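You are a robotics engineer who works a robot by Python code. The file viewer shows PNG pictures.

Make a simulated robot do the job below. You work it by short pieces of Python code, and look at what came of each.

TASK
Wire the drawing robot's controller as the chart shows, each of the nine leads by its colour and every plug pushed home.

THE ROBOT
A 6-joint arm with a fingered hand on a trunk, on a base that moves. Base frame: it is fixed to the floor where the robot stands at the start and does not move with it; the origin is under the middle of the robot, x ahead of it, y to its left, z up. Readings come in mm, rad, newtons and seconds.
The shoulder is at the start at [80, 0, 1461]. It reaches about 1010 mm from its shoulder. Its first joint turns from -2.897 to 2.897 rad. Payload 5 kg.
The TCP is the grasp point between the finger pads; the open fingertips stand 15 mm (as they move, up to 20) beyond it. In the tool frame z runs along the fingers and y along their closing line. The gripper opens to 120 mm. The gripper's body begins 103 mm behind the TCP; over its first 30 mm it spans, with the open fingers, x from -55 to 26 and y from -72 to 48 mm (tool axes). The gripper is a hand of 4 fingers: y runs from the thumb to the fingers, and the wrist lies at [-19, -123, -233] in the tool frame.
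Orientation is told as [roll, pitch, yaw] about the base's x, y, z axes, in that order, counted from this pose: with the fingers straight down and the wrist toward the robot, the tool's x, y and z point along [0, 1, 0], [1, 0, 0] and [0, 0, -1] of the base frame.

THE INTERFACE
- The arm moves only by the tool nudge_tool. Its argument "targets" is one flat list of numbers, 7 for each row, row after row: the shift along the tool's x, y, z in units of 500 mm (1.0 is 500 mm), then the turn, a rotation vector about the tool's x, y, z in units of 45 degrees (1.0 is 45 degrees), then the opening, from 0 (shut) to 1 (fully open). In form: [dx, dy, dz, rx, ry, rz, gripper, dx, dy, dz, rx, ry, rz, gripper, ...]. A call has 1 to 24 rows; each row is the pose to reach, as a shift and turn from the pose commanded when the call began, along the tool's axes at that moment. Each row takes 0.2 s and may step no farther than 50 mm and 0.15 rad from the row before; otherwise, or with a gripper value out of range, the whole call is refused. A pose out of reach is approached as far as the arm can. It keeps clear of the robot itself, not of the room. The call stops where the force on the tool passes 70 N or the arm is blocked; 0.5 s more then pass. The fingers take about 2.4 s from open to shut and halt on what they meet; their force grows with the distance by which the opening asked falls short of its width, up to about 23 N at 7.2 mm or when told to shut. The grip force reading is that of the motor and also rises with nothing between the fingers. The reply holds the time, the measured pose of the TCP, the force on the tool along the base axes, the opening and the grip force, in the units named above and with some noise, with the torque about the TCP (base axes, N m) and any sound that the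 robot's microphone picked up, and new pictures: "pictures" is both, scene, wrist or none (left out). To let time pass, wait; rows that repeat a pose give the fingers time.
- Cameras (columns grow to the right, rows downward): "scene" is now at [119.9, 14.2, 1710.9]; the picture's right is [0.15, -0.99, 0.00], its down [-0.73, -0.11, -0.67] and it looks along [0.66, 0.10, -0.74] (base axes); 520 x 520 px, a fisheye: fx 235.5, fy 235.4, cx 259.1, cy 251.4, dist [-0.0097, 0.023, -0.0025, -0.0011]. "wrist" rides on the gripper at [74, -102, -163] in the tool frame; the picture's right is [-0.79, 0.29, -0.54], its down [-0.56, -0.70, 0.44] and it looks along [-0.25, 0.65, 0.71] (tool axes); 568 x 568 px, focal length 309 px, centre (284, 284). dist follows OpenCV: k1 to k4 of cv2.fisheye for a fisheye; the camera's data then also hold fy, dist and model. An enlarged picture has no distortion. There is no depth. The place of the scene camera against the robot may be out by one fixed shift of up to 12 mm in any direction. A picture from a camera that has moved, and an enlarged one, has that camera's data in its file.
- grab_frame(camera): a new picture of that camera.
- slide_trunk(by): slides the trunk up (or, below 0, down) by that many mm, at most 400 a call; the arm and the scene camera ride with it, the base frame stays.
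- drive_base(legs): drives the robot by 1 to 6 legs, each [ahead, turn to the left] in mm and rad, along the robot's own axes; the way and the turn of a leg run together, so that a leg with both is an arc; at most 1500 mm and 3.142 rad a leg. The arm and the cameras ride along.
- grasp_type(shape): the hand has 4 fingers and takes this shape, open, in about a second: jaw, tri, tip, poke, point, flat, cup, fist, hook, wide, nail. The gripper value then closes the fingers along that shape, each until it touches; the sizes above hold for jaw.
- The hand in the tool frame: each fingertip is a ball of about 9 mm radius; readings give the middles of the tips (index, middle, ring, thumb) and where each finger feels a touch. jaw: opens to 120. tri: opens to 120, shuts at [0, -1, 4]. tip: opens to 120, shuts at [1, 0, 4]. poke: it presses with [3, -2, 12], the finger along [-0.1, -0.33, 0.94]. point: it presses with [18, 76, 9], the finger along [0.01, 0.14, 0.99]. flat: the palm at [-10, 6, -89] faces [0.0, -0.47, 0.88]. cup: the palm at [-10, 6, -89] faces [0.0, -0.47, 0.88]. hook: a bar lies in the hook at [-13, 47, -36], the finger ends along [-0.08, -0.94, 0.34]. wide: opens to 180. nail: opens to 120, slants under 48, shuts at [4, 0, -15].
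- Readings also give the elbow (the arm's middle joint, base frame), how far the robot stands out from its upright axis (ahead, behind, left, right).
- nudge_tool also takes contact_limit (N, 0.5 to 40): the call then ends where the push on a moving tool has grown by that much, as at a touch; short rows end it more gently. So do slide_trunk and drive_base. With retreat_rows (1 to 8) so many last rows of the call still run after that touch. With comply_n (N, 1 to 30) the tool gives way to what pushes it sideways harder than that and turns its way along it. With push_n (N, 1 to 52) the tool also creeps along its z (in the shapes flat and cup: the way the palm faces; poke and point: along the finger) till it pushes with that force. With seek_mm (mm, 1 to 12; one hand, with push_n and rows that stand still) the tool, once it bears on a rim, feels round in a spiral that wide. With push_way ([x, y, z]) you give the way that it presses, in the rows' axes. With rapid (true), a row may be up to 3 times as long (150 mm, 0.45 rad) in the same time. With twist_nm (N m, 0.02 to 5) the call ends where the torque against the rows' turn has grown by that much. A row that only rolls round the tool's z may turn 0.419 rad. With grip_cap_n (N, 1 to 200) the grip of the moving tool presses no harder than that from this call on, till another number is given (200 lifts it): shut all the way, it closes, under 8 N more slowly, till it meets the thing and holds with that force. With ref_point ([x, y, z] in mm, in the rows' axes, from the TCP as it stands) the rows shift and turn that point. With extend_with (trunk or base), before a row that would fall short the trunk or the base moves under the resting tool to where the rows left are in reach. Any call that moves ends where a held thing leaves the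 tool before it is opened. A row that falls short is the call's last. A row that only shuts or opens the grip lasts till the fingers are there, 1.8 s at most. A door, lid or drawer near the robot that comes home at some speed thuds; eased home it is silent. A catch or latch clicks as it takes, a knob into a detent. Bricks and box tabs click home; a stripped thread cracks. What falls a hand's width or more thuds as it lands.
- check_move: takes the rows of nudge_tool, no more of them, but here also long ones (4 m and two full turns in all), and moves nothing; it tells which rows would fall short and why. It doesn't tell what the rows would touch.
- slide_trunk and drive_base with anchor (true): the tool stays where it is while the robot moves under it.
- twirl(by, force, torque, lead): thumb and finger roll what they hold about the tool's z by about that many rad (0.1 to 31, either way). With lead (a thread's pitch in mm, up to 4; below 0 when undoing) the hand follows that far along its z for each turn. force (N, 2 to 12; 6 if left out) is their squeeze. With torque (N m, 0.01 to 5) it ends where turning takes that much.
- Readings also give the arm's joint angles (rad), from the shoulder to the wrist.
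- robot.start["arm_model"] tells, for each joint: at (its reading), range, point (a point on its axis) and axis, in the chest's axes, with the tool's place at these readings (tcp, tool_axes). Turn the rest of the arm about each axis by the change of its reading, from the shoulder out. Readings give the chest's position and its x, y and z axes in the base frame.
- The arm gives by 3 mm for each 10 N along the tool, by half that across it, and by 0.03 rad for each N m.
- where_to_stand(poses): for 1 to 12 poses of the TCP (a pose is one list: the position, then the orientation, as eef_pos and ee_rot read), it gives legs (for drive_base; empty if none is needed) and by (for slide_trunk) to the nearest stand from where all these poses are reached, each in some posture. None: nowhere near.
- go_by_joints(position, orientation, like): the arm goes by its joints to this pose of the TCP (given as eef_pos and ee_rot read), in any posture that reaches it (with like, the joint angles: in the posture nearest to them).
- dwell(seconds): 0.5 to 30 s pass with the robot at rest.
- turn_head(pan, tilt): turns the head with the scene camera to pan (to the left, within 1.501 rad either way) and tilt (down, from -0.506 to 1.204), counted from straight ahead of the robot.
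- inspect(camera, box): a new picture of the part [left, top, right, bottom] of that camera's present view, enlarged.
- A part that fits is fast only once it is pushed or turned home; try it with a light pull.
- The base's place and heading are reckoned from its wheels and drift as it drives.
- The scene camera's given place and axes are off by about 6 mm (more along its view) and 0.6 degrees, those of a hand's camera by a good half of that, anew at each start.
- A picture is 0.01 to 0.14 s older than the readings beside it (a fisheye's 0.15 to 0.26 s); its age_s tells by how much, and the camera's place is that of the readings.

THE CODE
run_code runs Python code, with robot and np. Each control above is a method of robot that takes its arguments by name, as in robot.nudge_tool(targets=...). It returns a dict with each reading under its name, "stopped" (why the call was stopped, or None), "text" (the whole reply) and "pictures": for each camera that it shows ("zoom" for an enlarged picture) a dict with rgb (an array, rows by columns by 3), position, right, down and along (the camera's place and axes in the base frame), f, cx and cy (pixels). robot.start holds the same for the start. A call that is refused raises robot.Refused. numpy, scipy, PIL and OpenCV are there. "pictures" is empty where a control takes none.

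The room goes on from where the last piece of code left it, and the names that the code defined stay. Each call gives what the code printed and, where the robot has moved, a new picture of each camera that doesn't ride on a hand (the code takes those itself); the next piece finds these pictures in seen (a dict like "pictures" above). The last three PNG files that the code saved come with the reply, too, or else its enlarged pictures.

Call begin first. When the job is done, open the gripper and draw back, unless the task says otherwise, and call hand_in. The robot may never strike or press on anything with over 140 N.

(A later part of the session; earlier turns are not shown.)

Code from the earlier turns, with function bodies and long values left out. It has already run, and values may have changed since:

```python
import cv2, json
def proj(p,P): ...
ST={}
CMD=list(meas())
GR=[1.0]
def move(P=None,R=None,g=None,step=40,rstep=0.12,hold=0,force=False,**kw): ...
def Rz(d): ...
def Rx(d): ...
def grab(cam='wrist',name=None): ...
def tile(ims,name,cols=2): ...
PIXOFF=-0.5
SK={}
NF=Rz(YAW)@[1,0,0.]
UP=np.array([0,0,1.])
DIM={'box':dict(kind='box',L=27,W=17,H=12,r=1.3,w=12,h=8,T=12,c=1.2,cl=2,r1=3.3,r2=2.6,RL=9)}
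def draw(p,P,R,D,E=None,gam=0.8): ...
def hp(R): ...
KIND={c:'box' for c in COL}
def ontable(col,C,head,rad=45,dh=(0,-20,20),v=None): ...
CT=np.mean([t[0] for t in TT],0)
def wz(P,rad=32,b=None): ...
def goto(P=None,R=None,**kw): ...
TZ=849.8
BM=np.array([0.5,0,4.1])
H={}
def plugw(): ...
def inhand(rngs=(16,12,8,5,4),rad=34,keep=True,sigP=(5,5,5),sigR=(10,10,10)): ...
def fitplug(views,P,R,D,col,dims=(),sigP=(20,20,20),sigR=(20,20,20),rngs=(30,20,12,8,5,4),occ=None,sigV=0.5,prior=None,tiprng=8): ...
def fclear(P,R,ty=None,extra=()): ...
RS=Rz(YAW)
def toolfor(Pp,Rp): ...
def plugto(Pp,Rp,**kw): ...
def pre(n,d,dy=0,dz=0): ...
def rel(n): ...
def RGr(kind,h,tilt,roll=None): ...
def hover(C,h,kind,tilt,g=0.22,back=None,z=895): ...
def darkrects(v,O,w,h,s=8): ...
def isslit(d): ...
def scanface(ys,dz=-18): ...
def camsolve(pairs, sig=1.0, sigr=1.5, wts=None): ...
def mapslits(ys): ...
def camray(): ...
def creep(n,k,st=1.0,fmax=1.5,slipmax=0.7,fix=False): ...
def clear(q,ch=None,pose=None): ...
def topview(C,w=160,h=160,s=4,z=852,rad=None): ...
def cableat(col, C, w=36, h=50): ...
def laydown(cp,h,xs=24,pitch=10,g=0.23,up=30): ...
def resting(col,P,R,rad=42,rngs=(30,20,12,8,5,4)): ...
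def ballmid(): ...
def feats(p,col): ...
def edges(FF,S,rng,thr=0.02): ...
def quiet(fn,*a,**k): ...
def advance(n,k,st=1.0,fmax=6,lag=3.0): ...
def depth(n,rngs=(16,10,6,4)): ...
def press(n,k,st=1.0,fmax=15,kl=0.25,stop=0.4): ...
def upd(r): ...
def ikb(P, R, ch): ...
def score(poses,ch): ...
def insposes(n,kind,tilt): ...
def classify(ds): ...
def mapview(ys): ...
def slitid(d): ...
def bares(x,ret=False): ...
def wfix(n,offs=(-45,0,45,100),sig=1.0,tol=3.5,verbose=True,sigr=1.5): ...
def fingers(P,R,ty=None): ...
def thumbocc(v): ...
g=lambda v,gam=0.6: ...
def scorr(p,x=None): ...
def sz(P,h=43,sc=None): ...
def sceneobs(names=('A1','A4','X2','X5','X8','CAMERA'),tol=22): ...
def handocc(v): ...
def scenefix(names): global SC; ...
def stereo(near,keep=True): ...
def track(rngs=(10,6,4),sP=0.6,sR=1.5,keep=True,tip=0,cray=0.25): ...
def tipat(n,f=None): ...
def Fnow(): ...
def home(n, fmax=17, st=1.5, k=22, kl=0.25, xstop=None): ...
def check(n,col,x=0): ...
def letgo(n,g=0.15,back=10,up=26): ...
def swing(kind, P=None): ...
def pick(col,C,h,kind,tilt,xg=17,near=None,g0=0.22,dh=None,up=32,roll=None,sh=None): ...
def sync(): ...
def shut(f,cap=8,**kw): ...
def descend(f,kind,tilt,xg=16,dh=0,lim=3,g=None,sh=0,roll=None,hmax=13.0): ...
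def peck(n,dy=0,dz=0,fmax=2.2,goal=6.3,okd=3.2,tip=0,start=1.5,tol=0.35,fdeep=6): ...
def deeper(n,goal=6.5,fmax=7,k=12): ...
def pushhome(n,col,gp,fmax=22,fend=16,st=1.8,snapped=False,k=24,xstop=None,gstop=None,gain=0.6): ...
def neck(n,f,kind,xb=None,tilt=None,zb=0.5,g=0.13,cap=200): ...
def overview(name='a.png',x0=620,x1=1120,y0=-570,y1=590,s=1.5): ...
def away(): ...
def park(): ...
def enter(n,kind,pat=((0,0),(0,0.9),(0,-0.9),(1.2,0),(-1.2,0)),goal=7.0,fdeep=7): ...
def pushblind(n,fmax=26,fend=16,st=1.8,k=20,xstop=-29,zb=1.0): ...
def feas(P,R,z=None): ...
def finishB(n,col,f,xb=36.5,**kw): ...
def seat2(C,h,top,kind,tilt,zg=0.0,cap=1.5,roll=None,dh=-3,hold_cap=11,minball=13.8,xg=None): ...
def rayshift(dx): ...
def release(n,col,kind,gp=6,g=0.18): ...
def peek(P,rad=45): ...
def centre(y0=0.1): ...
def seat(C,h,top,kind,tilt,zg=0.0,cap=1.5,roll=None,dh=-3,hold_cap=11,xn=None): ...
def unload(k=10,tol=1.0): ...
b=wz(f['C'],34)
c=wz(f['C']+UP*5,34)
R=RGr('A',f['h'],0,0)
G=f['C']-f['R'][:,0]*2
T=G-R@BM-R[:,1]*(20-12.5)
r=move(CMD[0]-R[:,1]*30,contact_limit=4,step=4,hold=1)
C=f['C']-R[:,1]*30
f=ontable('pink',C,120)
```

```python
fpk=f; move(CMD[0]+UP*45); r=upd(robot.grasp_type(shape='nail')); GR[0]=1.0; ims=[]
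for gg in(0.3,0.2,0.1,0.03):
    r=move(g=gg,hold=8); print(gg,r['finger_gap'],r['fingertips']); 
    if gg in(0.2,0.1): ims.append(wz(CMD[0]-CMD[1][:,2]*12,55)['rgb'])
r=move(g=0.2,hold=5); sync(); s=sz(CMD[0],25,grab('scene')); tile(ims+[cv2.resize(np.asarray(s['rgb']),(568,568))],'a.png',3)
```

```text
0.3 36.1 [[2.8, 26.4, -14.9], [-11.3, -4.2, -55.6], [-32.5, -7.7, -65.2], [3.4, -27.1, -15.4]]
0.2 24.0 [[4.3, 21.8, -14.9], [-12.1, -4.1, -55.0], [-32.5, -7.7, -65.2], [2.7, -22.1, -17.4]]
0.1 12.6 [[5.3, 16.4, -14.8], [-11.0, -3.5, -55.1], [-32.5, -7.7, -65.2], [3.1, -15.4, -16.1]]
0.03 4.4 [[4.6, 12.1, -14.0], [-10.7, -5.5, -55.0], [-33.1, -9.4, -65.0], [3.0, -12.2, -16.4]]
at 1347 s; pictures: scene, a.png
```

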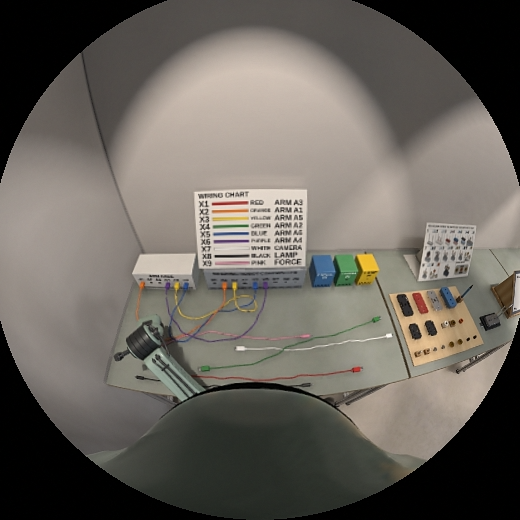

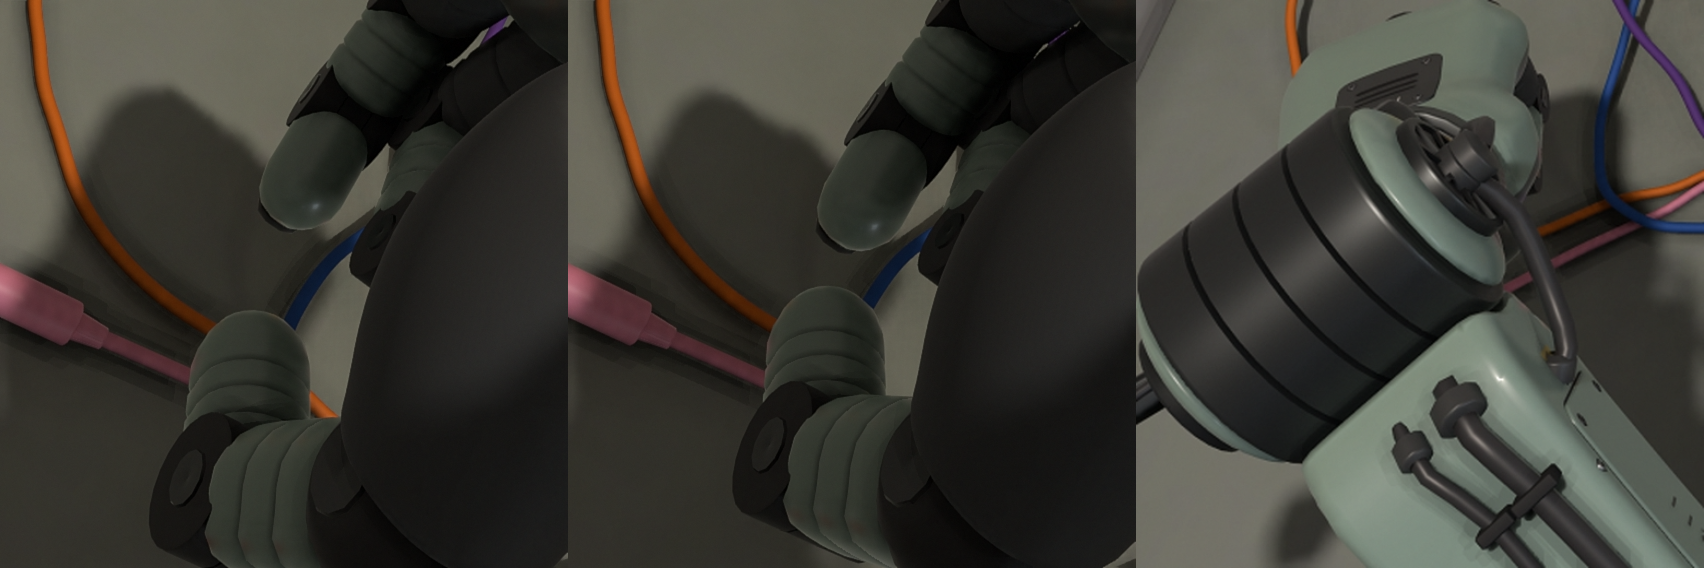

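```python
BN=np.array([3.8,0,-15.5])
def nailpick(f,kind,tilt=0,xg=17,g=0.2,cap=5,dh=0,up=24):
    R=RGr(kind,f['h']+dh,tilt,0); G=f['P']-f['R'][:,0]*xg; G[2]=TZ+10; T=G-R@BN
    goto(T+UP*22,R,g=g); move(T+UP*6,contact_limit=4); r=move(T-UP*5,contact_limit=2.5,step=1.2,hold=1)
    print('ball height',round((CMD[0]+CMD[1]@BN)[2]-TZ,1),r.get('touch'),r['contact_force']); a=wz(f['C'],36)
    r=move(g=0.0,hold=8,grip_cap_n=cap,push_n=3); print('shut',r['finger_gap'],r['gripper_force'],r['fingertips'][0],r['fingertips'][3],r.get('touch'),r['contact_force'],round((CMD[0]+CMD[1]@BN)[2]-TZ,1)); b=wz(f['C'],36)
    H.clear(); H.update(col=f['col'],P=CMD[1].T@(f['P']-CMD[0]),R=CMD[1].T@f['R'])
    r=move(CMD[0]+UP*up,step=8,hold=2); print('lifted',r['finger_gap'],r['gripper_force'],r['fingertips'][0],r['fingertips'][3],r.get('touch')); c=wz(plugw()[0]-plugw()[1][:,0]*8,36)
    return [a['rgb'],b['rgb'],c['rgb']]
ims=nailpick(fpk,'A',0,xg=18,g=0.19); tile(ims,'a.png',3)
```

```text
Traceback (most recent call last):
  File "code154", line 10, in <module>
    ims=nailpick(fpk,'A',0,xg=18,g=0.19); tile(ims,'a.png',3)
  File "code154", line 4, in nailpick
    goto(T+UP*22,R,g=g); move(T+UP*6,contact_limit=4); r=move(T-UP*5,contact_limit=2.5,step=1.2,hold=1)
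                         ~~~~^^^^^^^^^^^^^^^^^^^^^^^^
  File "code7", line 73, in move
    if c['margin']<0.02 or c['clear'][0]<0 or c['err']>2e-3 or c['jump']>0.8: raise Exception('path: %s'%c)
                                                                              ^^^^^^^^^^^^^^^^^^^^^^^^^^^^^
Exception: path: {'q': array([-0.91,  0.04,  1.85, -0.23, -1.28,  0.36]), 'margin': 0.72, 'clear': (-1, 'table', 'tt'), 'jump': np.float64(0.05), 'err': np.float64(0.0)}
at 1348 s; pictures: scene
```

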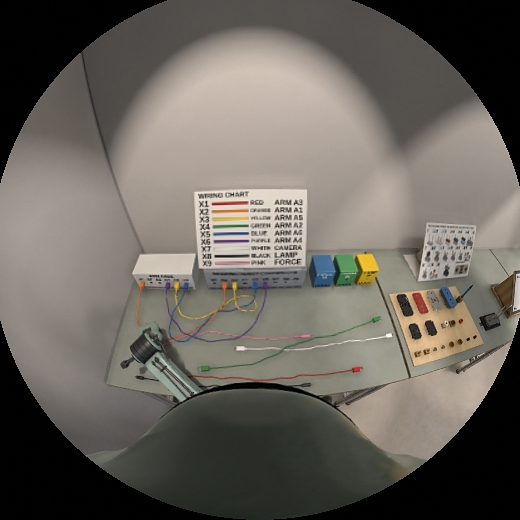

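```python
def nailpick(f,kind,tilt=0,xg=17,g=0.2,cap=5,dh=0,up=24):
    R=RGr(kind,f['h']+dh,tilt,0); G=f['P']-f['R'][:,0]*xg; G[2]=TZ+10; T=G-R@BN
    goto(T+UP*22,R,g=g); move(T+UP*6,contact_limit=4,force=True); r=move(T-UP*5,contact_limit=2.5,step=1.2,hold=1,force=True)
    print('ball height',round((CMD[0]+CMD[1]@BN)[2]-TZ,1),r.get('touch'),r['contact_force']); a=wz(f['C'],36)
    r=move(g=0.0,hold=8,grip_cap_n=cap,push_n=3,force=True); print('shut',r['finger_gap'],r['gripper_force'],r['fingertips'][0],r['fingertips'][3],r.get('touch'),r['contact_force'],round((CMD[0]+CMD[1]@BN)[2]-TZ,1)); b=wz(f['C'],36)
    H.clear(); H.update(col=f['col'],P=CMD[1].T@(f['P']-CMD[0]),R=CMD[1].T@f['R'])
    r=move(CMD[0]+UP*up,step=8,hold=2,force=True); print('lifted',r['finger_gap'],r['gripper_force'],r['fingertips'][0],r['fingertips'][3],r.get('touch')); c=wz(plugw()[0]-plugw()[1][:,0]*8,36)
    return [a['rgb'],b['rgb'],c['rgb']]
ims=nailpick(fpk,'A',0,xg=18,g=0.19); tile(ims,'a.png',3)
```

```text
STOPPED: stopped in row 8: the force on the tool changed by as much a
ball height 11.1 [[9.5, 16.1, -5.0], None, None, None] [-0.4, 1.3, 1.7]
shut 5.5 4.6 [4.9, 11.2, -13.6] [3.4, -14.9, -16.4] [[5.1, 3.9, -12.8], None, None, [3.6, -8.1, -14.3]] [0.3, -0.5, 2.7] 10.9
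lifted 5.4 5.1 [4.9, 11.2, -13.6] [3.4, -14.9, -16.4] [[4.8, 3.7, -13.3], None, None, [3.1, -8.2, -14.4]]
at 1356 s; pictures: scene, a.png
```

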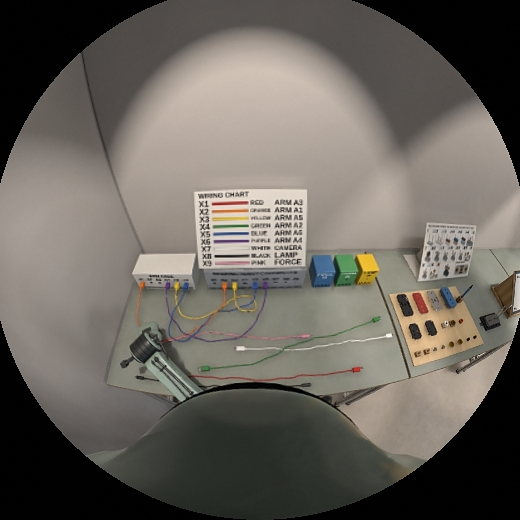

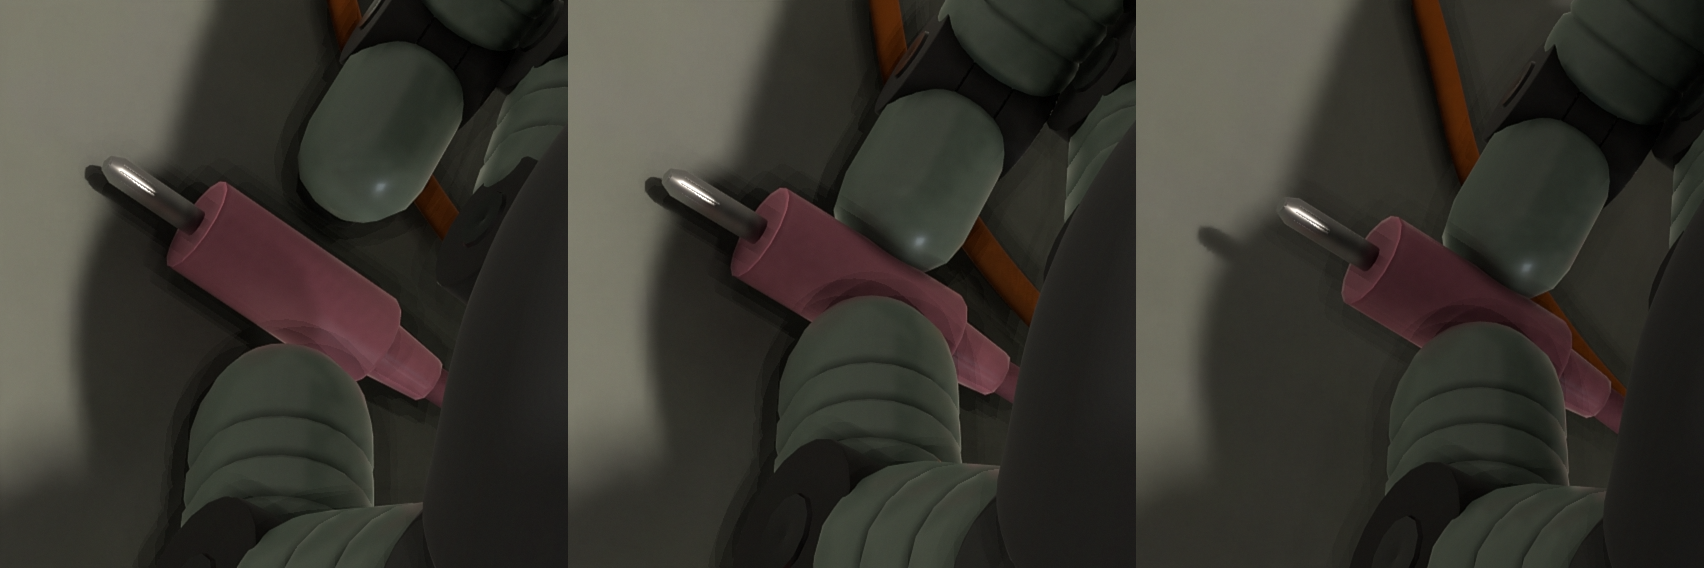

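```python
MODE=['nail']; BT=np.array([0.5,0,4.1]); BM[:]=BN
_fingers_tip=fingers; _thumbocc_tip=thumbocc; _handocc_tip=handocc
def shape(s):
    r=upd(robot.grasp_type(shape=s)); GR[0]=1.0; MODE[0]=s; BM[:]=BN if s=='nail' else BT; H.clear()
def ballmid():
    ft=np.array(ST['fingertips']); y=(ft[0,1]+ft[3,1])/2
    return np.array([0.8,y,4.0]) if MODE[0]=='tip' else np.array([4.0,y,-15.2])
def fingers(P,R,ty=None):
    if MODE[0]=='tip': return _fingers_tip(P,R,ty)
    ty=(ST['fingertips'][0][1]-ST['fingertips'][3][1])/2 if ty is None else ty; e=ty-14
    L=[('it',[4.5,ty,-14.5],9.3),('id',[5,28+.8*e,-26],9),('im',[6,44+.4*e,-50],10),('ik',[10,37,-95],11),('tt',[3.3,-ty,-16],9.7),('td',[3,-38-.8*e,-28],12),('tm',[4,-52-.5*e,-66],15),('tb',[8,-38,-90],20),('mm',[-12,40,-42],11),('md',[-12,5,-37],9),('rm',[-38,35,-44],11),('rp',[-38,22,-42],10),('rk',[-40,35,-92],12),('pl',[-48,-10,-110],14),('cam',CT,22)]
    return [l[0] for l in L],np.array([P+R@l[1] for l in L]),np.array([l[2] for l in L])
def chainocc(v,chains):
    Pm,Rm=CMD; X=[];r=[]
    for ch in chains:
        for (a,ra),(b,rb) in zip(ch,ch[1:]):
            for s in np.linspace(0,1,7): X.append(Pm+Rm@(np.array(a)*(1-s)+np.array(b)*s)); r.append(ra*(1-s)+rb*s)
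    X=np.array(X);r=np.array(r);o=v['position']
    def f(u,Q):
        d=(o-Q)/np.linalg.norm(o-Q); k=np.maximum(0,(X-Q)@d)
        return (np.linalg.norm(Q+k[:,None]*d-X,axis=1)<r).any()
    f.X=X; f.r=r; return f
def nailchains():
    ft=np.array(ST['fingertips']); t=ft[3]; i=ft[0]
    return [[(t,10.2),(t+[0,-23,-12],12),(t+[1,-37,-50],15),([8,-42,-95],24)],[(i,8.0),(i+[1,15,-12],9.5),(i+[2,30,-36],10.5),([10,37,-95],12)]]
def thumbocc(v): return _thumbocc_tip(v) if MODE[0]=='tip' else chainocc(v,nailchains())
def handocc(v):
    return _handocc_tip(v) if MODE[0]=='tip' else chainocc(v,nailchains()+[[([-11,-3,-69],9.5),([-12,3,-45],10),([-12,40,-42],11),([-14,37,-95],12)],[([-33,-5,-77],9.5),([-36,0,-50],10),([-38,35,-44],11),([-40,35,-92],12)],[([-15,10,-115],36),([-15,-60,-160],42),([-19,-123,-233],60)]])
sync(); v=wz(CMD[0]+CMD[1]@[4,0,-20],55); o=thumbocc(v); im=(255*(np.asarray(v['rgb'])/255.)**0.6).astype(np.uint8).copy()
for X_,r_ in list(zip(o.X,o.r))[::3]:
    u=proj(v,X_); cv2.circle(im,(int(u[0]),int(u[1])),int(r_*v['f']/((X_-v['position'])@v['along'])),(0,255,255),1)
f=inhand(); tile([im,f['im']],'a.png',2)
```

```text
in hand: hpr [118.2  -7.7  -0.2] ball in plug [-17.91  -2.58   3.54] change [ 0.2   1.13  0.55  0.    7.75 -3.16] fit 98 124 0.48
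at 1356 s; pictures: a.png
```

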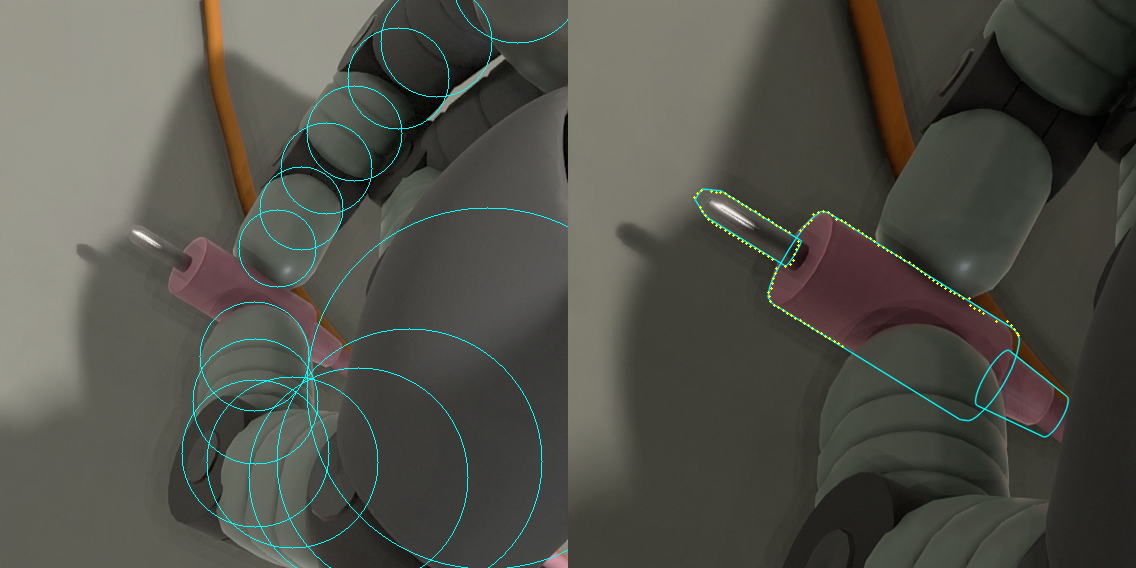

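```python
def cylfit(yaw=3.0,sy=1.0,rngs=(16,12,8,5,4,3),keep=True,sP=3,sR=8,y0=None,sy0=0.4,kind='A',v=None):
    # round plug in the pinch: its axis stands square to the line between the fingertips
    col=H['col'];D=DIM[KIND[col]]; P,R=plugw(); v=wz(P-R[:,0]*8,34) if v is None else v; bm=ballmid(); ym=bm[1] if y0 is None else y0
    def prior(P2,R2):
        q=CMD[1].T@(P2-CMD[0]);a=CMD[1].T@R2[:,0]; t=(bm-q)@a
        return np.r_[(q[1]+a[1]*t-ym)/sy0,(np.degrees(np.arcsin(-a[1]*(1 if kind=='A' else -1)))-yaw)/sy]
    f=fitplug([v],P,R,D,col,sigP=(sP,)*3,sigR=(.01,sR,sR),rngs=rngs,occ=thumbocc(v),prior=prior)
    f['im']=draw(v,f['P'],f['R'],D,f['E'][0]); f['v']=v; a=CMD[1].T@f['R'][:,0]; q=CMD[1].T@(f['P']-CMD[0])
    print('cyl: hpr',hp(f['R']),'ball',(f['R'].T@(CMD[0]+CMD[1]@bm-f['P'])).round(1),'tool yaw %.1f tilt %.1f'%(np.degrees(np.arcsin(-a[1])),np.degrees(np.arctan2(a[2],abs(a[0])))),'fit',f['good'],f['n'],round(f['med'],2))
    if keep:
        x=f['R'][:,0]; y=np.cross(UP,x); y/=np.linalg.norm(y); Rn=np.c_[x,y,np.cross(x,y)]; H.update(P=q,R=CMD[1].T@Rn)
    return f
f=cylfit(sy=0.3); 
R=RGr('A',89,25,0); print(feas(np.array([691,350,TZ+21])-R@BN,R))
move(CMD[0]+[-45,-10,0],step=10,force=True); move(np.array([705,330,TZ+50])-RGr('A',92,0,0)@BN,RGr('A',92,0,0),step=12,rstep=0.08,hold=2,force=True); sync()
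f1=cylfit(sy=0.3); fs=ontable('red',(691,350),92); tile([f['im'],f1['im'],fs['im']],'a.png',3)
```

```text
cyl: hpr [124.1   0.3   0.2] ball [-17.    0.1   4.3] tool yaw 2.5 tilt -0.2 fit 93 111 0.33
([-1.15, -0.28, 2.09, -0.47, -1.2, 1.35], 0.48, (18, 'table', 'rp'))
cyl: hpr [94.8 -1.8  0.2] ball [-16.9   1.2   5.7] tool yaw 3.1 tilt 1.9 fit 110 119 0.44
red centre [689.09 349.72 856.81] hpr [91.7  0.5 -0.3] fit 143 157 0.42 to face 383.9
at 1360 s; pictures: scene, a.png
```

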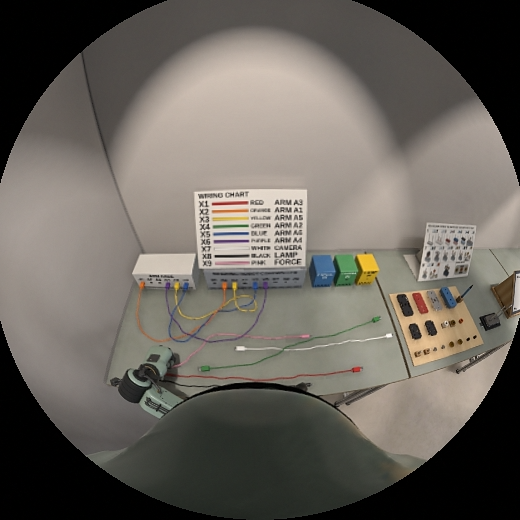

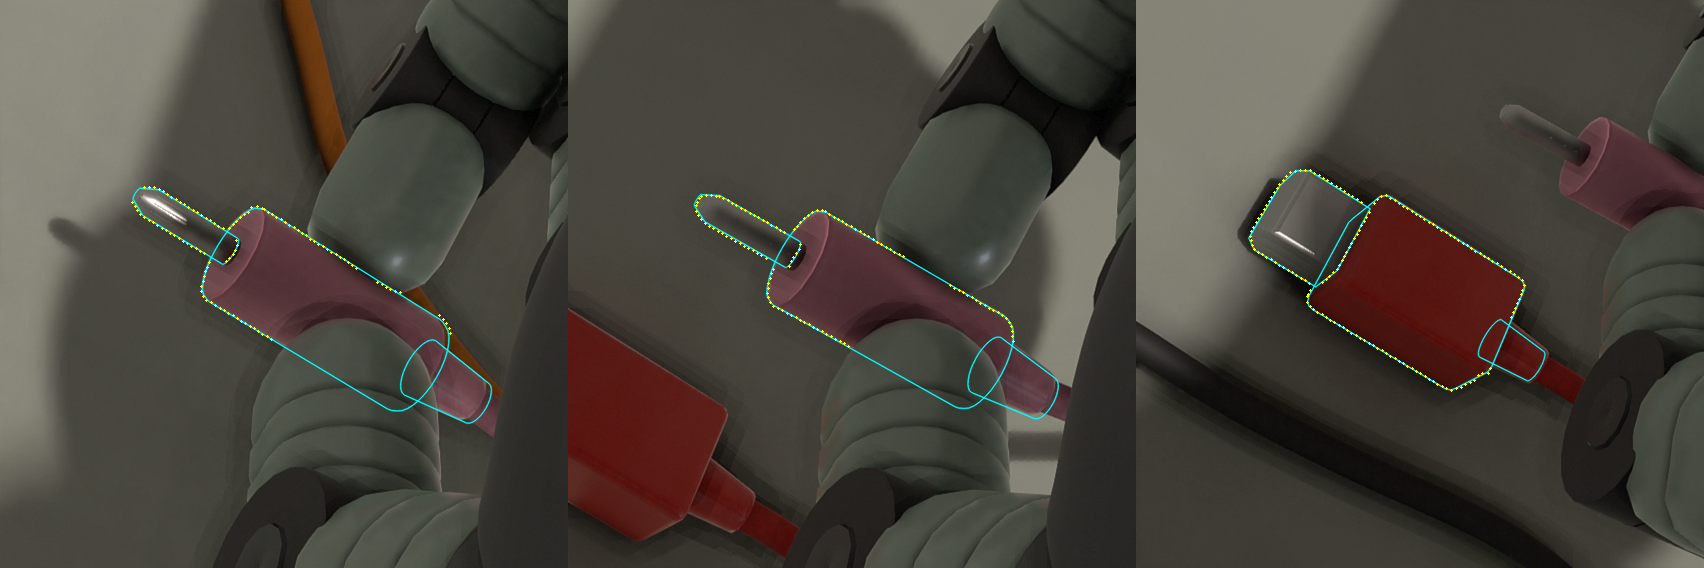

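```python
def seatc(C,h,top,kind,tilt,zg=0.3,cap=1.5,hold_cap=11,xn=None,yaw=3.0):
    D=DIM[KIND[H['col']]]; Rp=Rz(h); xg=-(H['R'].T@(BM-H['P']))[0]; xn=xg if xn is None else xn
    Pp=np.array([C[0],C[1],top+D['H']/2])+Rp[:,0]*(xg+xn)/2
    t0=np.degrees(np.arctan2(H['R'][2,0],abs(H['R'][0,0]))); R1=RGr(kind,h-yaw,t0,0); T1=Pp-R1@H['P']
    move(T1+UP*16,R1,step=15,rstep=0.08,force=True,hold=1); sync(); move(T1+UP*4,R1,step=5,force=True)
    r=move(CMD[0]-UP*8,contact_limit=1.5,step=1,force=True); dz=plugw()[0][2]-Pp[2]; print('rest',round(dz,1),r['contact_force'],r.get('touch'))
    a=cylfit(yaw,sy=.3,keep=False,kind=kind)['im']
    P,R=plugw(); Pp=np.array([P[0],P[1],Pp[2]])
    Rt=RGr(kind,h-yaw,tilt,0); Tt=Pp+Rp@[-xn,0,zg]-Rt@ballmid()
    r=move(hold=4,grip_cap_n=cap,force=True)
    r=move(Tt,Rt,step=1.0,rstep=0.04,contact_limit=7,hold=2,force=True); print('slid',r['finger_gap'],r['gripper_force'],r['contact_force'],r.get('touch'))
    H.update(P=CMD[1].T@(Pp-CMD[0]),R=CMD[1].T@Rp); b=wz(Pp-Rp[:,0]*8,34)
    r=move(hold=8,grip_cap_n=hold_cap,force=True); print('tight',r['finger_gap'],r['gripper_force'],r['contact_force'])
    move(CMD[0]+UP*25,step=6,hold=2,force=True); f=cylfit(yaw,sy=.3,kind=kind,rngs=(24,16,12,8,5,4,3)); print(ST['finger_gap'],ST['gripper_force'],ST['fingertips'][0],ST['fingertips'][3],ST.get('touch'))
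    return [a,b['rgb'],f['im']]
cr=H['R'].T@(CMD[1].T@camray()); H['P']=H['P']+H['R']@cr*(1.0/cr[1]); print(H['R'].T@(ballmid()-H['P']))
ims=seatc((689.1,349.7),91.7,TZ+14.15,'A',20,xn=17); tile(ims,'a.png',3)
```

```text
[-17.45   0.18   4.2 ]
STOPPED: stopped in row 8: the force on the tool changed by as much a
rest -0.1 [-0.3, 0.0, 1.8] [[5.2, 3.5, -13.2], None, None, [3.1, -8.0, -14.0]]
cyl: hpr [92.2 -5.1  0. ] ball [-17.7   0.6   4.3] tool yaw 3.5 tilt 6.8 fit 80 105 0.48
slid 6.9 1.1 [0.4, -0.4, 7.0] [[3.2, 4.6, -12.5], None, None, [-0.3, -8.2, -11.0]]
tight 5.2 11.0 [-0.6, 0.6, 6.7]
cyl: hpr [91.9 -5.2  0. ] ball [-18.5   0.3   4. ] tool yaw 3.2 tilt 25.2 fit 78 102 0.54
4.0 10.6 [6.8, 9.6, -15.2] [1.6, -14.8, -17.0] [[4.0, 3.8, -13.0], None, None, [4.3, -8.4, -11.7]]
at 1371 s; pictures: scene, a.png
```

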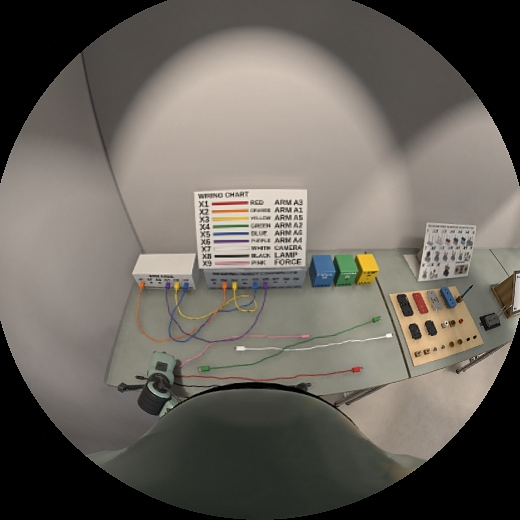

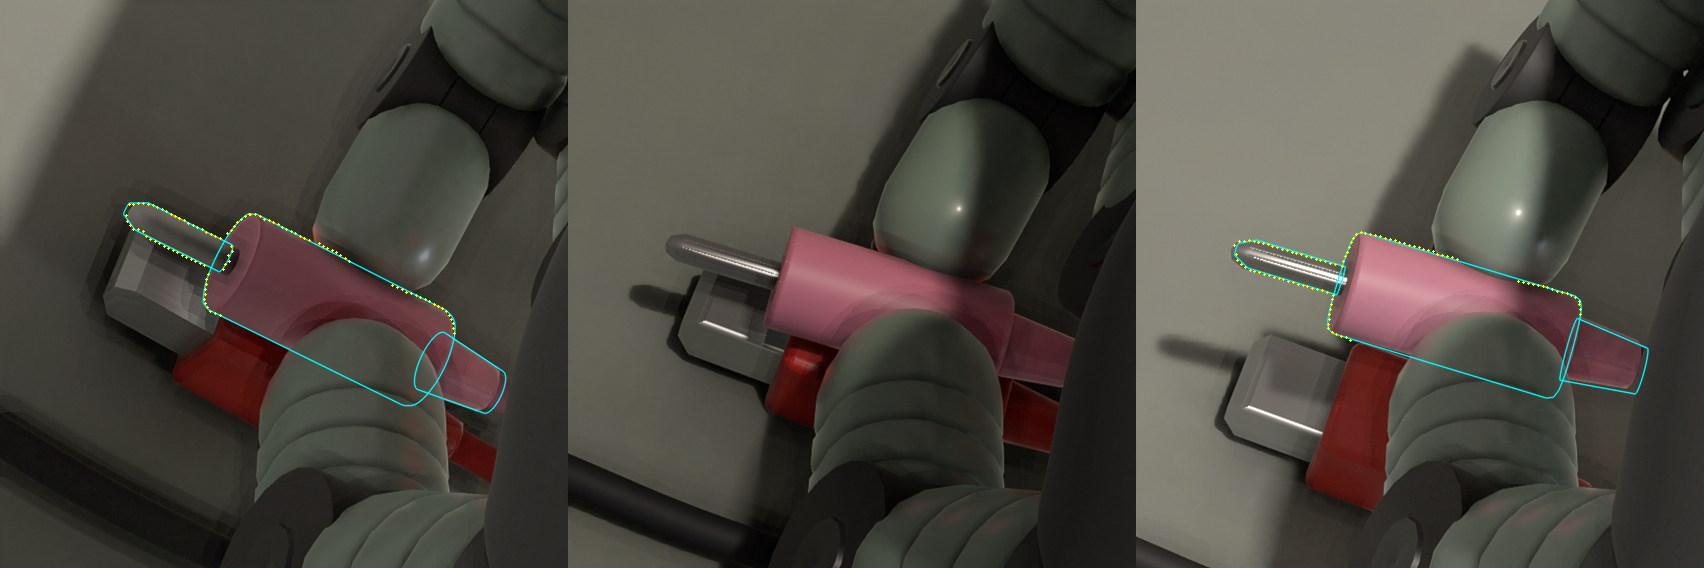

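```python
P,R=plugw(); print(P,Fnow()); v=wz(P-UP*10-R[:,0]*15,60); s=sz(P-UP*10,18,grab('scene'))
gm=lambda a,k=0.65:(255*(np.asarray(a)/255.)**k).astype(np.uint8)
tile([gm(v['rgb']),cv2.resize(gm(s['rgb']),(568,568)),gm(grab()['rgb'])],'a.png',3)
```

```text
[687.67 369.2  889.85] [ 0.12 -0.08 -0.02]
at 1371 s; pictures: a.png
```

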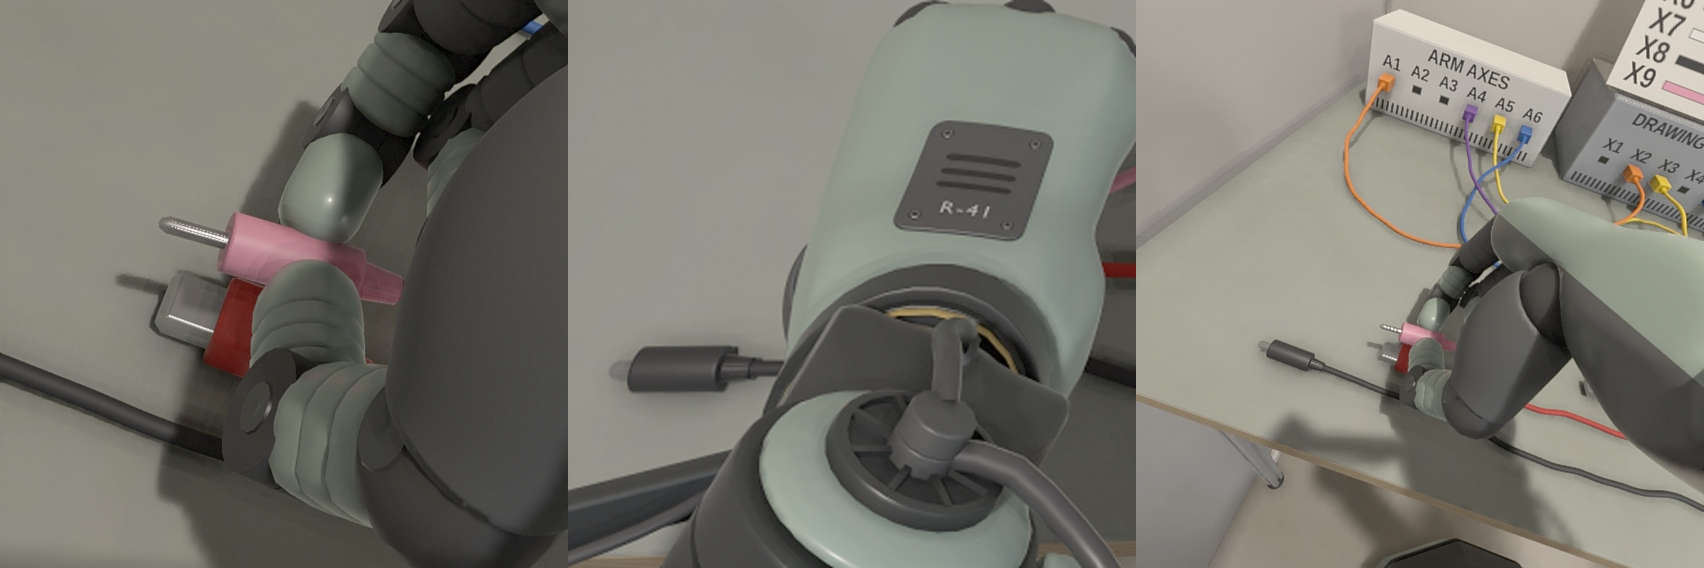

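```python
move(CMD[0]+UP*20,step=8,force=True,hold=1); sync(); fs=ontable('red',(689,350),92)
plugto([790,330,960],Rz(92),step=15,rstep=0.08); plugto([900,200,960],Rz(92),step=15,rstep=0.08); plugto([985,0,935],Rz(92),step=15,rstep=0.08,hold=3)
sync(); wfix('X7'); f=cylfit(3,sy=1,rngs=(24,16,12,8,5,4,3)); P,R=plugw(); s=sz(P,22,grab('scene')); tile([f['im'],cv2.resize(gm(s['rgb']),(568,568)),gm(grab()['rgb'])],'a.png',3)
```

```text
red centre [688.39 350.5  856.85] hpr [90.7 -0.2 -0.5] fit 73 77 0.35 to face 384.6
fix [0.38 0.35 0.52] [-1.24 -0.75  0.33] 10 ['X4'] res 0.06 0.1
cyl: hpr [91.   2.6  0.1] ball [-18.7   0.9   5.3] tool yaw 2.4 tilt 22.5 fit 94 116 0.39
at 1383 s; pictures: scene, a.png
```

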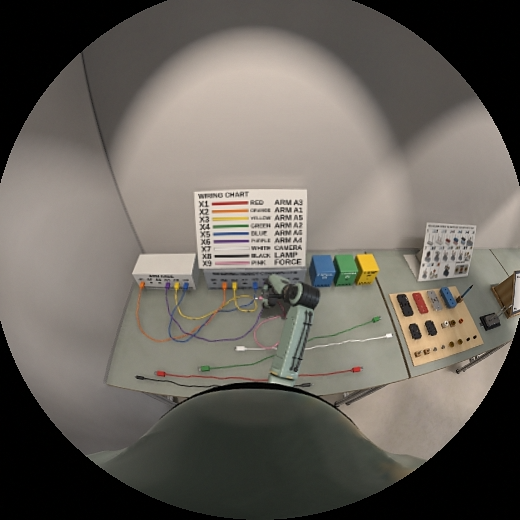

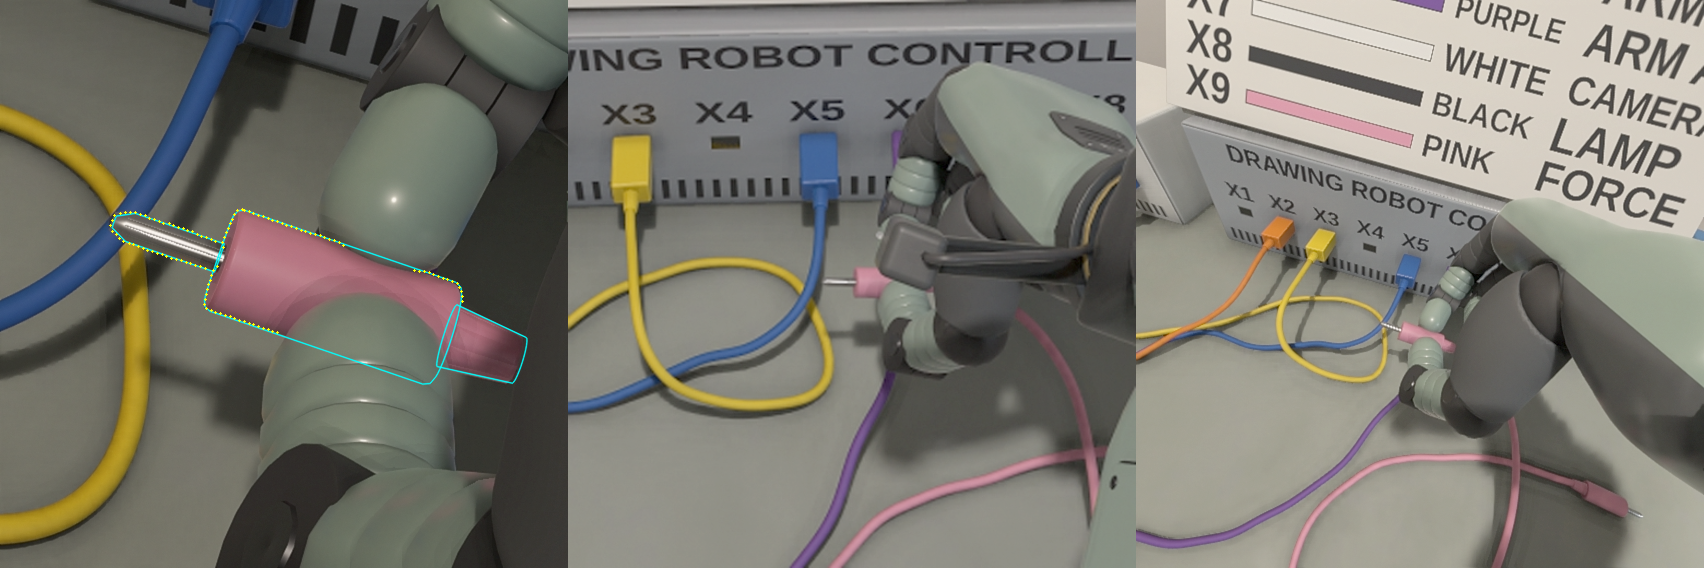

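```python
def stereoc(near,yaw=3.0,keep=True,kind='A'):
    sync(); wfix(near); x,sc=scenefix(('X2','X5','X7','CAMERA','A4'))
    col=H['col'];D=DIM[KIND[col]]; P,R=plugw(); v=wz(P-R[:,0]*8,34); s=scorr(sz(P,12,sc),x)
    print('angle between views',np.degrees(np.arccos((P-s['position'])@(P-v['position'])/np.linalg.norm(P-s['position'])/np.linalg.norm(P-v['position']))).round())
    def prior(P2,R2):
        a=CMD[1].T@R2[:,0]; return (np.degrees(np.arcsin(-a[1]*(1 if kind=='A' else -1)))-yaw)/2.0
    f=fitplug([v,s],P,R,D,col,sigP=(4,4,4),sigR=(4 if D['kind']=='box' else .01,6,6),rngs=(20,16,12,8,5,4,3),occ=[thumbocc(v),handocc(s)],sigV=0.25,tiprng=8,prior=prior)
    P2=f['P']+f['o'][0]; a=CMD[1].T@f['R'][:,0]
    print('stereo: hpr',hp(f['R']),'ball(tool-y,z)',(H['R'].T@(ballmid()-CMD[1].T@(P2-CMD[0]))).round(1),'tool yaw %.1f'%np.degrees(np.arcsin(-a[1])),'change',f['x'][:6],'views differ',f['o'][1]-f['o'][0],'fit',f['good'],f['n'],'sd',f['sd'][:6])
    if keep: H.update(P=CMD[1].T@(P2-CMD[0]),R=CMD[1].T@f['R'])
    b=draw(s,f['P']+f['o'][1],f['R'],D,f['E'][1]); c=proj(s,P).astype(int); c=np.clip(c,130,390); b=cv2.resize(b[c[1]-130:c[1]+130,c[0]-130:c[0]+130],(568,568),interpolation=cv2.INTER_CUBIC)
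    return [draw(v,P2,f['R'],D,f['E'][0]),b]
for ro in(30,-30):
    T,Rt=toolfor(np.array([985,-40,935.]),Rz(92)@Rx(ro)); print(ro,(T+Rt@CT).round(),feas(T,Rt))
plugto([975,-40,935],Rz(92)@Rx(32),step=15,rstep=0.08,hold=3); ims=stereoc('X7'); tile(ims,'a.png',2)
```

```text
30 [ 978.  -47. 1138.] ([0.3, 0.46, 1.51, 0.34, -1.89, 0.05], 0.11, (16, 'box', 'ik'))
-30 [ 806.  -53. 1031.] ([0.48, -0.04, 1.82, 0.97, -0.97, -0.65], 0.74, (57, 'chart', 'mm'))
fix [ 1.41 -0.02  0.19] [ 0.14 -0.93 -0.16] 18 ['X4', 'X7'] res 0.04 0.11
scene fix [-0.04  0.24  0.2  -0.21 -0.12  0.05] 46 0.13
angle between views 33.0
stereo: hpr [91.3  4.7 31.9] ball(tool-y,z) [-18.6   0.2   4.2] tool yaw 4.1 change [-0.18  0.1   0.65 -0.   -4.14  1.69] views differ [ 0.95 -0.22  0.63] fit 114 139 sd [0.2  0.31 0.28 0.01 0.55 0.36]
at 1390 s; pictures: scene, a.png
```

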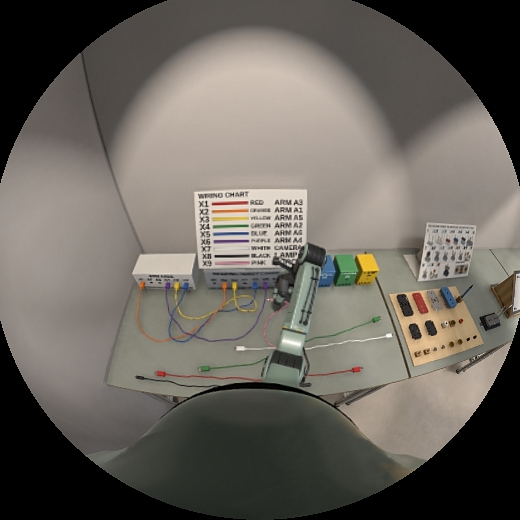

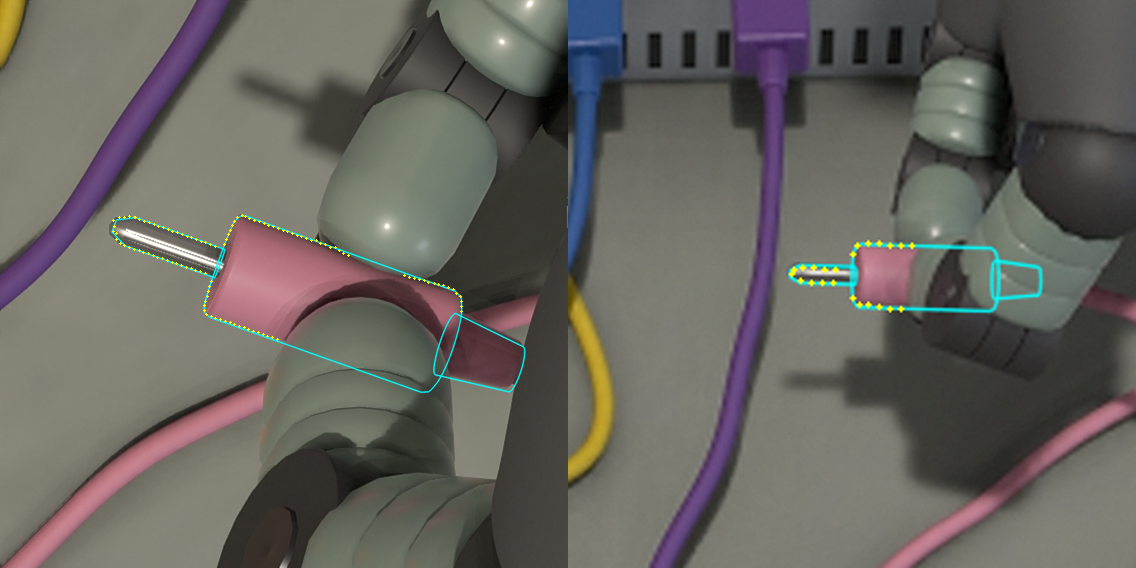

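```python
YW=[4.1]
def track(rngs=(10,6,4),sP=0.6,sR=1.5,keep=True,tip=0,cray=0.25):
    col=H['col'];D=DIM[KIND[col]]; P,R=plugw(); v=wz(P-R[:,0]*8,34); cr=camray(); cyl=D['kind']!='box'
    def prior(P2,R2):
        o=[((P2-P)@cr)/cray]
        if cyl: o.append((np.degrees(np.arcsin(-(CMD[1].T@R2[:,0])[1]))-YW[0])/0.4)
        return np.array(o)
    f=fitplug([v],P,R,D,col,sigP=(sP,)*3,sigR=(.01 if cyl else sR,sR,sR),rngs=rngs,occ=thumbocc(v),tiprng=tip,prior=prior)
    if keep: H.update(P=CMD[1].T@(f['P']-CMD[0]),R=CMD[1].T@f['R'])
    f['im']=draw(v,f['P'],f['R'],D,f['E'][0]); f['v']=v; return f
n='X9'
plugto([975,-60,935],Rz(92),step=15,rstep=0.08); plugto([990,-140,925],Rz(40),step=15,rstep=0.08); plugto(pre(n,25),RS,step=12,rstep=0.08,hold=3)
sync(); wfix(n); f=track(rngs=(20,14,10,6,4),sP=1.5,sR=5,tip=8); print(hp(RS.T@f['R']),H['R'].T@(ballmid()-H['P']),f['good'],f['n'])
plugto(pre(n,5),RS,step=5,hold=3); sync(); wfix(n); f=track(sP=1,sR=3,tip=8); print(tipat(n),hp(RS.T@f['R']),fclear(*toolfor(pre(n,-8),RS)))
tile([f['im'],gm(f['v']['rgb']),gm(grab()['rgb'])],'a.png',3)
```

```text
fix [ 0.87 -0.32 -1.15] [ 1.24 -0.72  0.63] 25 ['X9'] res 0.02 0.09
[-0.3 -0.5  0.1] [-17.34   1.3    5.39] 68 91
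NO FIX
[-5.65  1.74 -0.59] [0.1 0.1 0. ] {'box': (np.float64(13.1), 'tt'), 'wall': 609}
at 1401 s; pictures: scene, a.png
```

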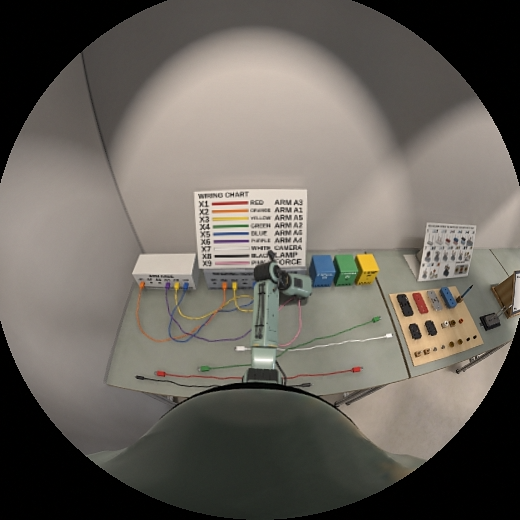

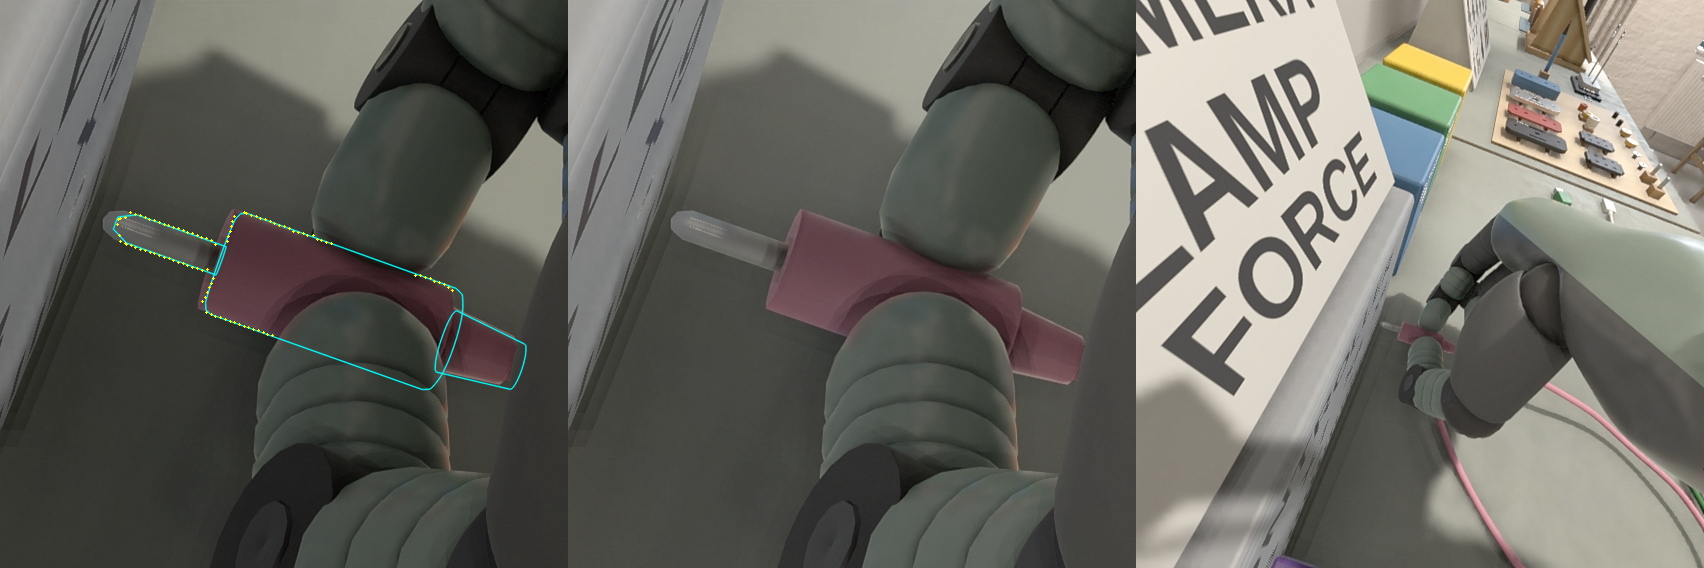

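```python
H['P']=ballmid()-H['R']@np.array([-18.3,0.75,5.5])
plugto(pre(n,18),RS,step=5,hold=4); sync(); d=[wfix(n) for _ in range(2)]; f=track(rngs=(6,4,3),sP=0.6,sR=1.5,tip=8,cray=0.03); print(tipat(n),hp(RS.T@f['R']),H['R'].T@(ballmid()-H['P']),f['good'],f['n'])
v=wz(SK[n]-NF*12,30); im=gm(v['rgb']).copy(); u=proj(v,SK[n])+PIXOFF; cv2.circle(im,(int(u[0]),int(u[1])),25,(0,255,255),1)
tile([f['im'],im],'a.png',2)
```

```text
fix [ 0.34 -0.19  0.  ] [0.59 0.28 1.82] 20 ['X9'] res 0.03 0.05
fix [ 0.01 -0.02 -0.  ] [0.67 0.12 0.24] 19 ['X8', 'X9'] res 0.03 0.06
[-17.77  -0.55  -0.66] [ 0.6 -1.   0.1] [-18.51   0.31   5.08] 77 92
at 1402 s; pictures: scene, a.png
```

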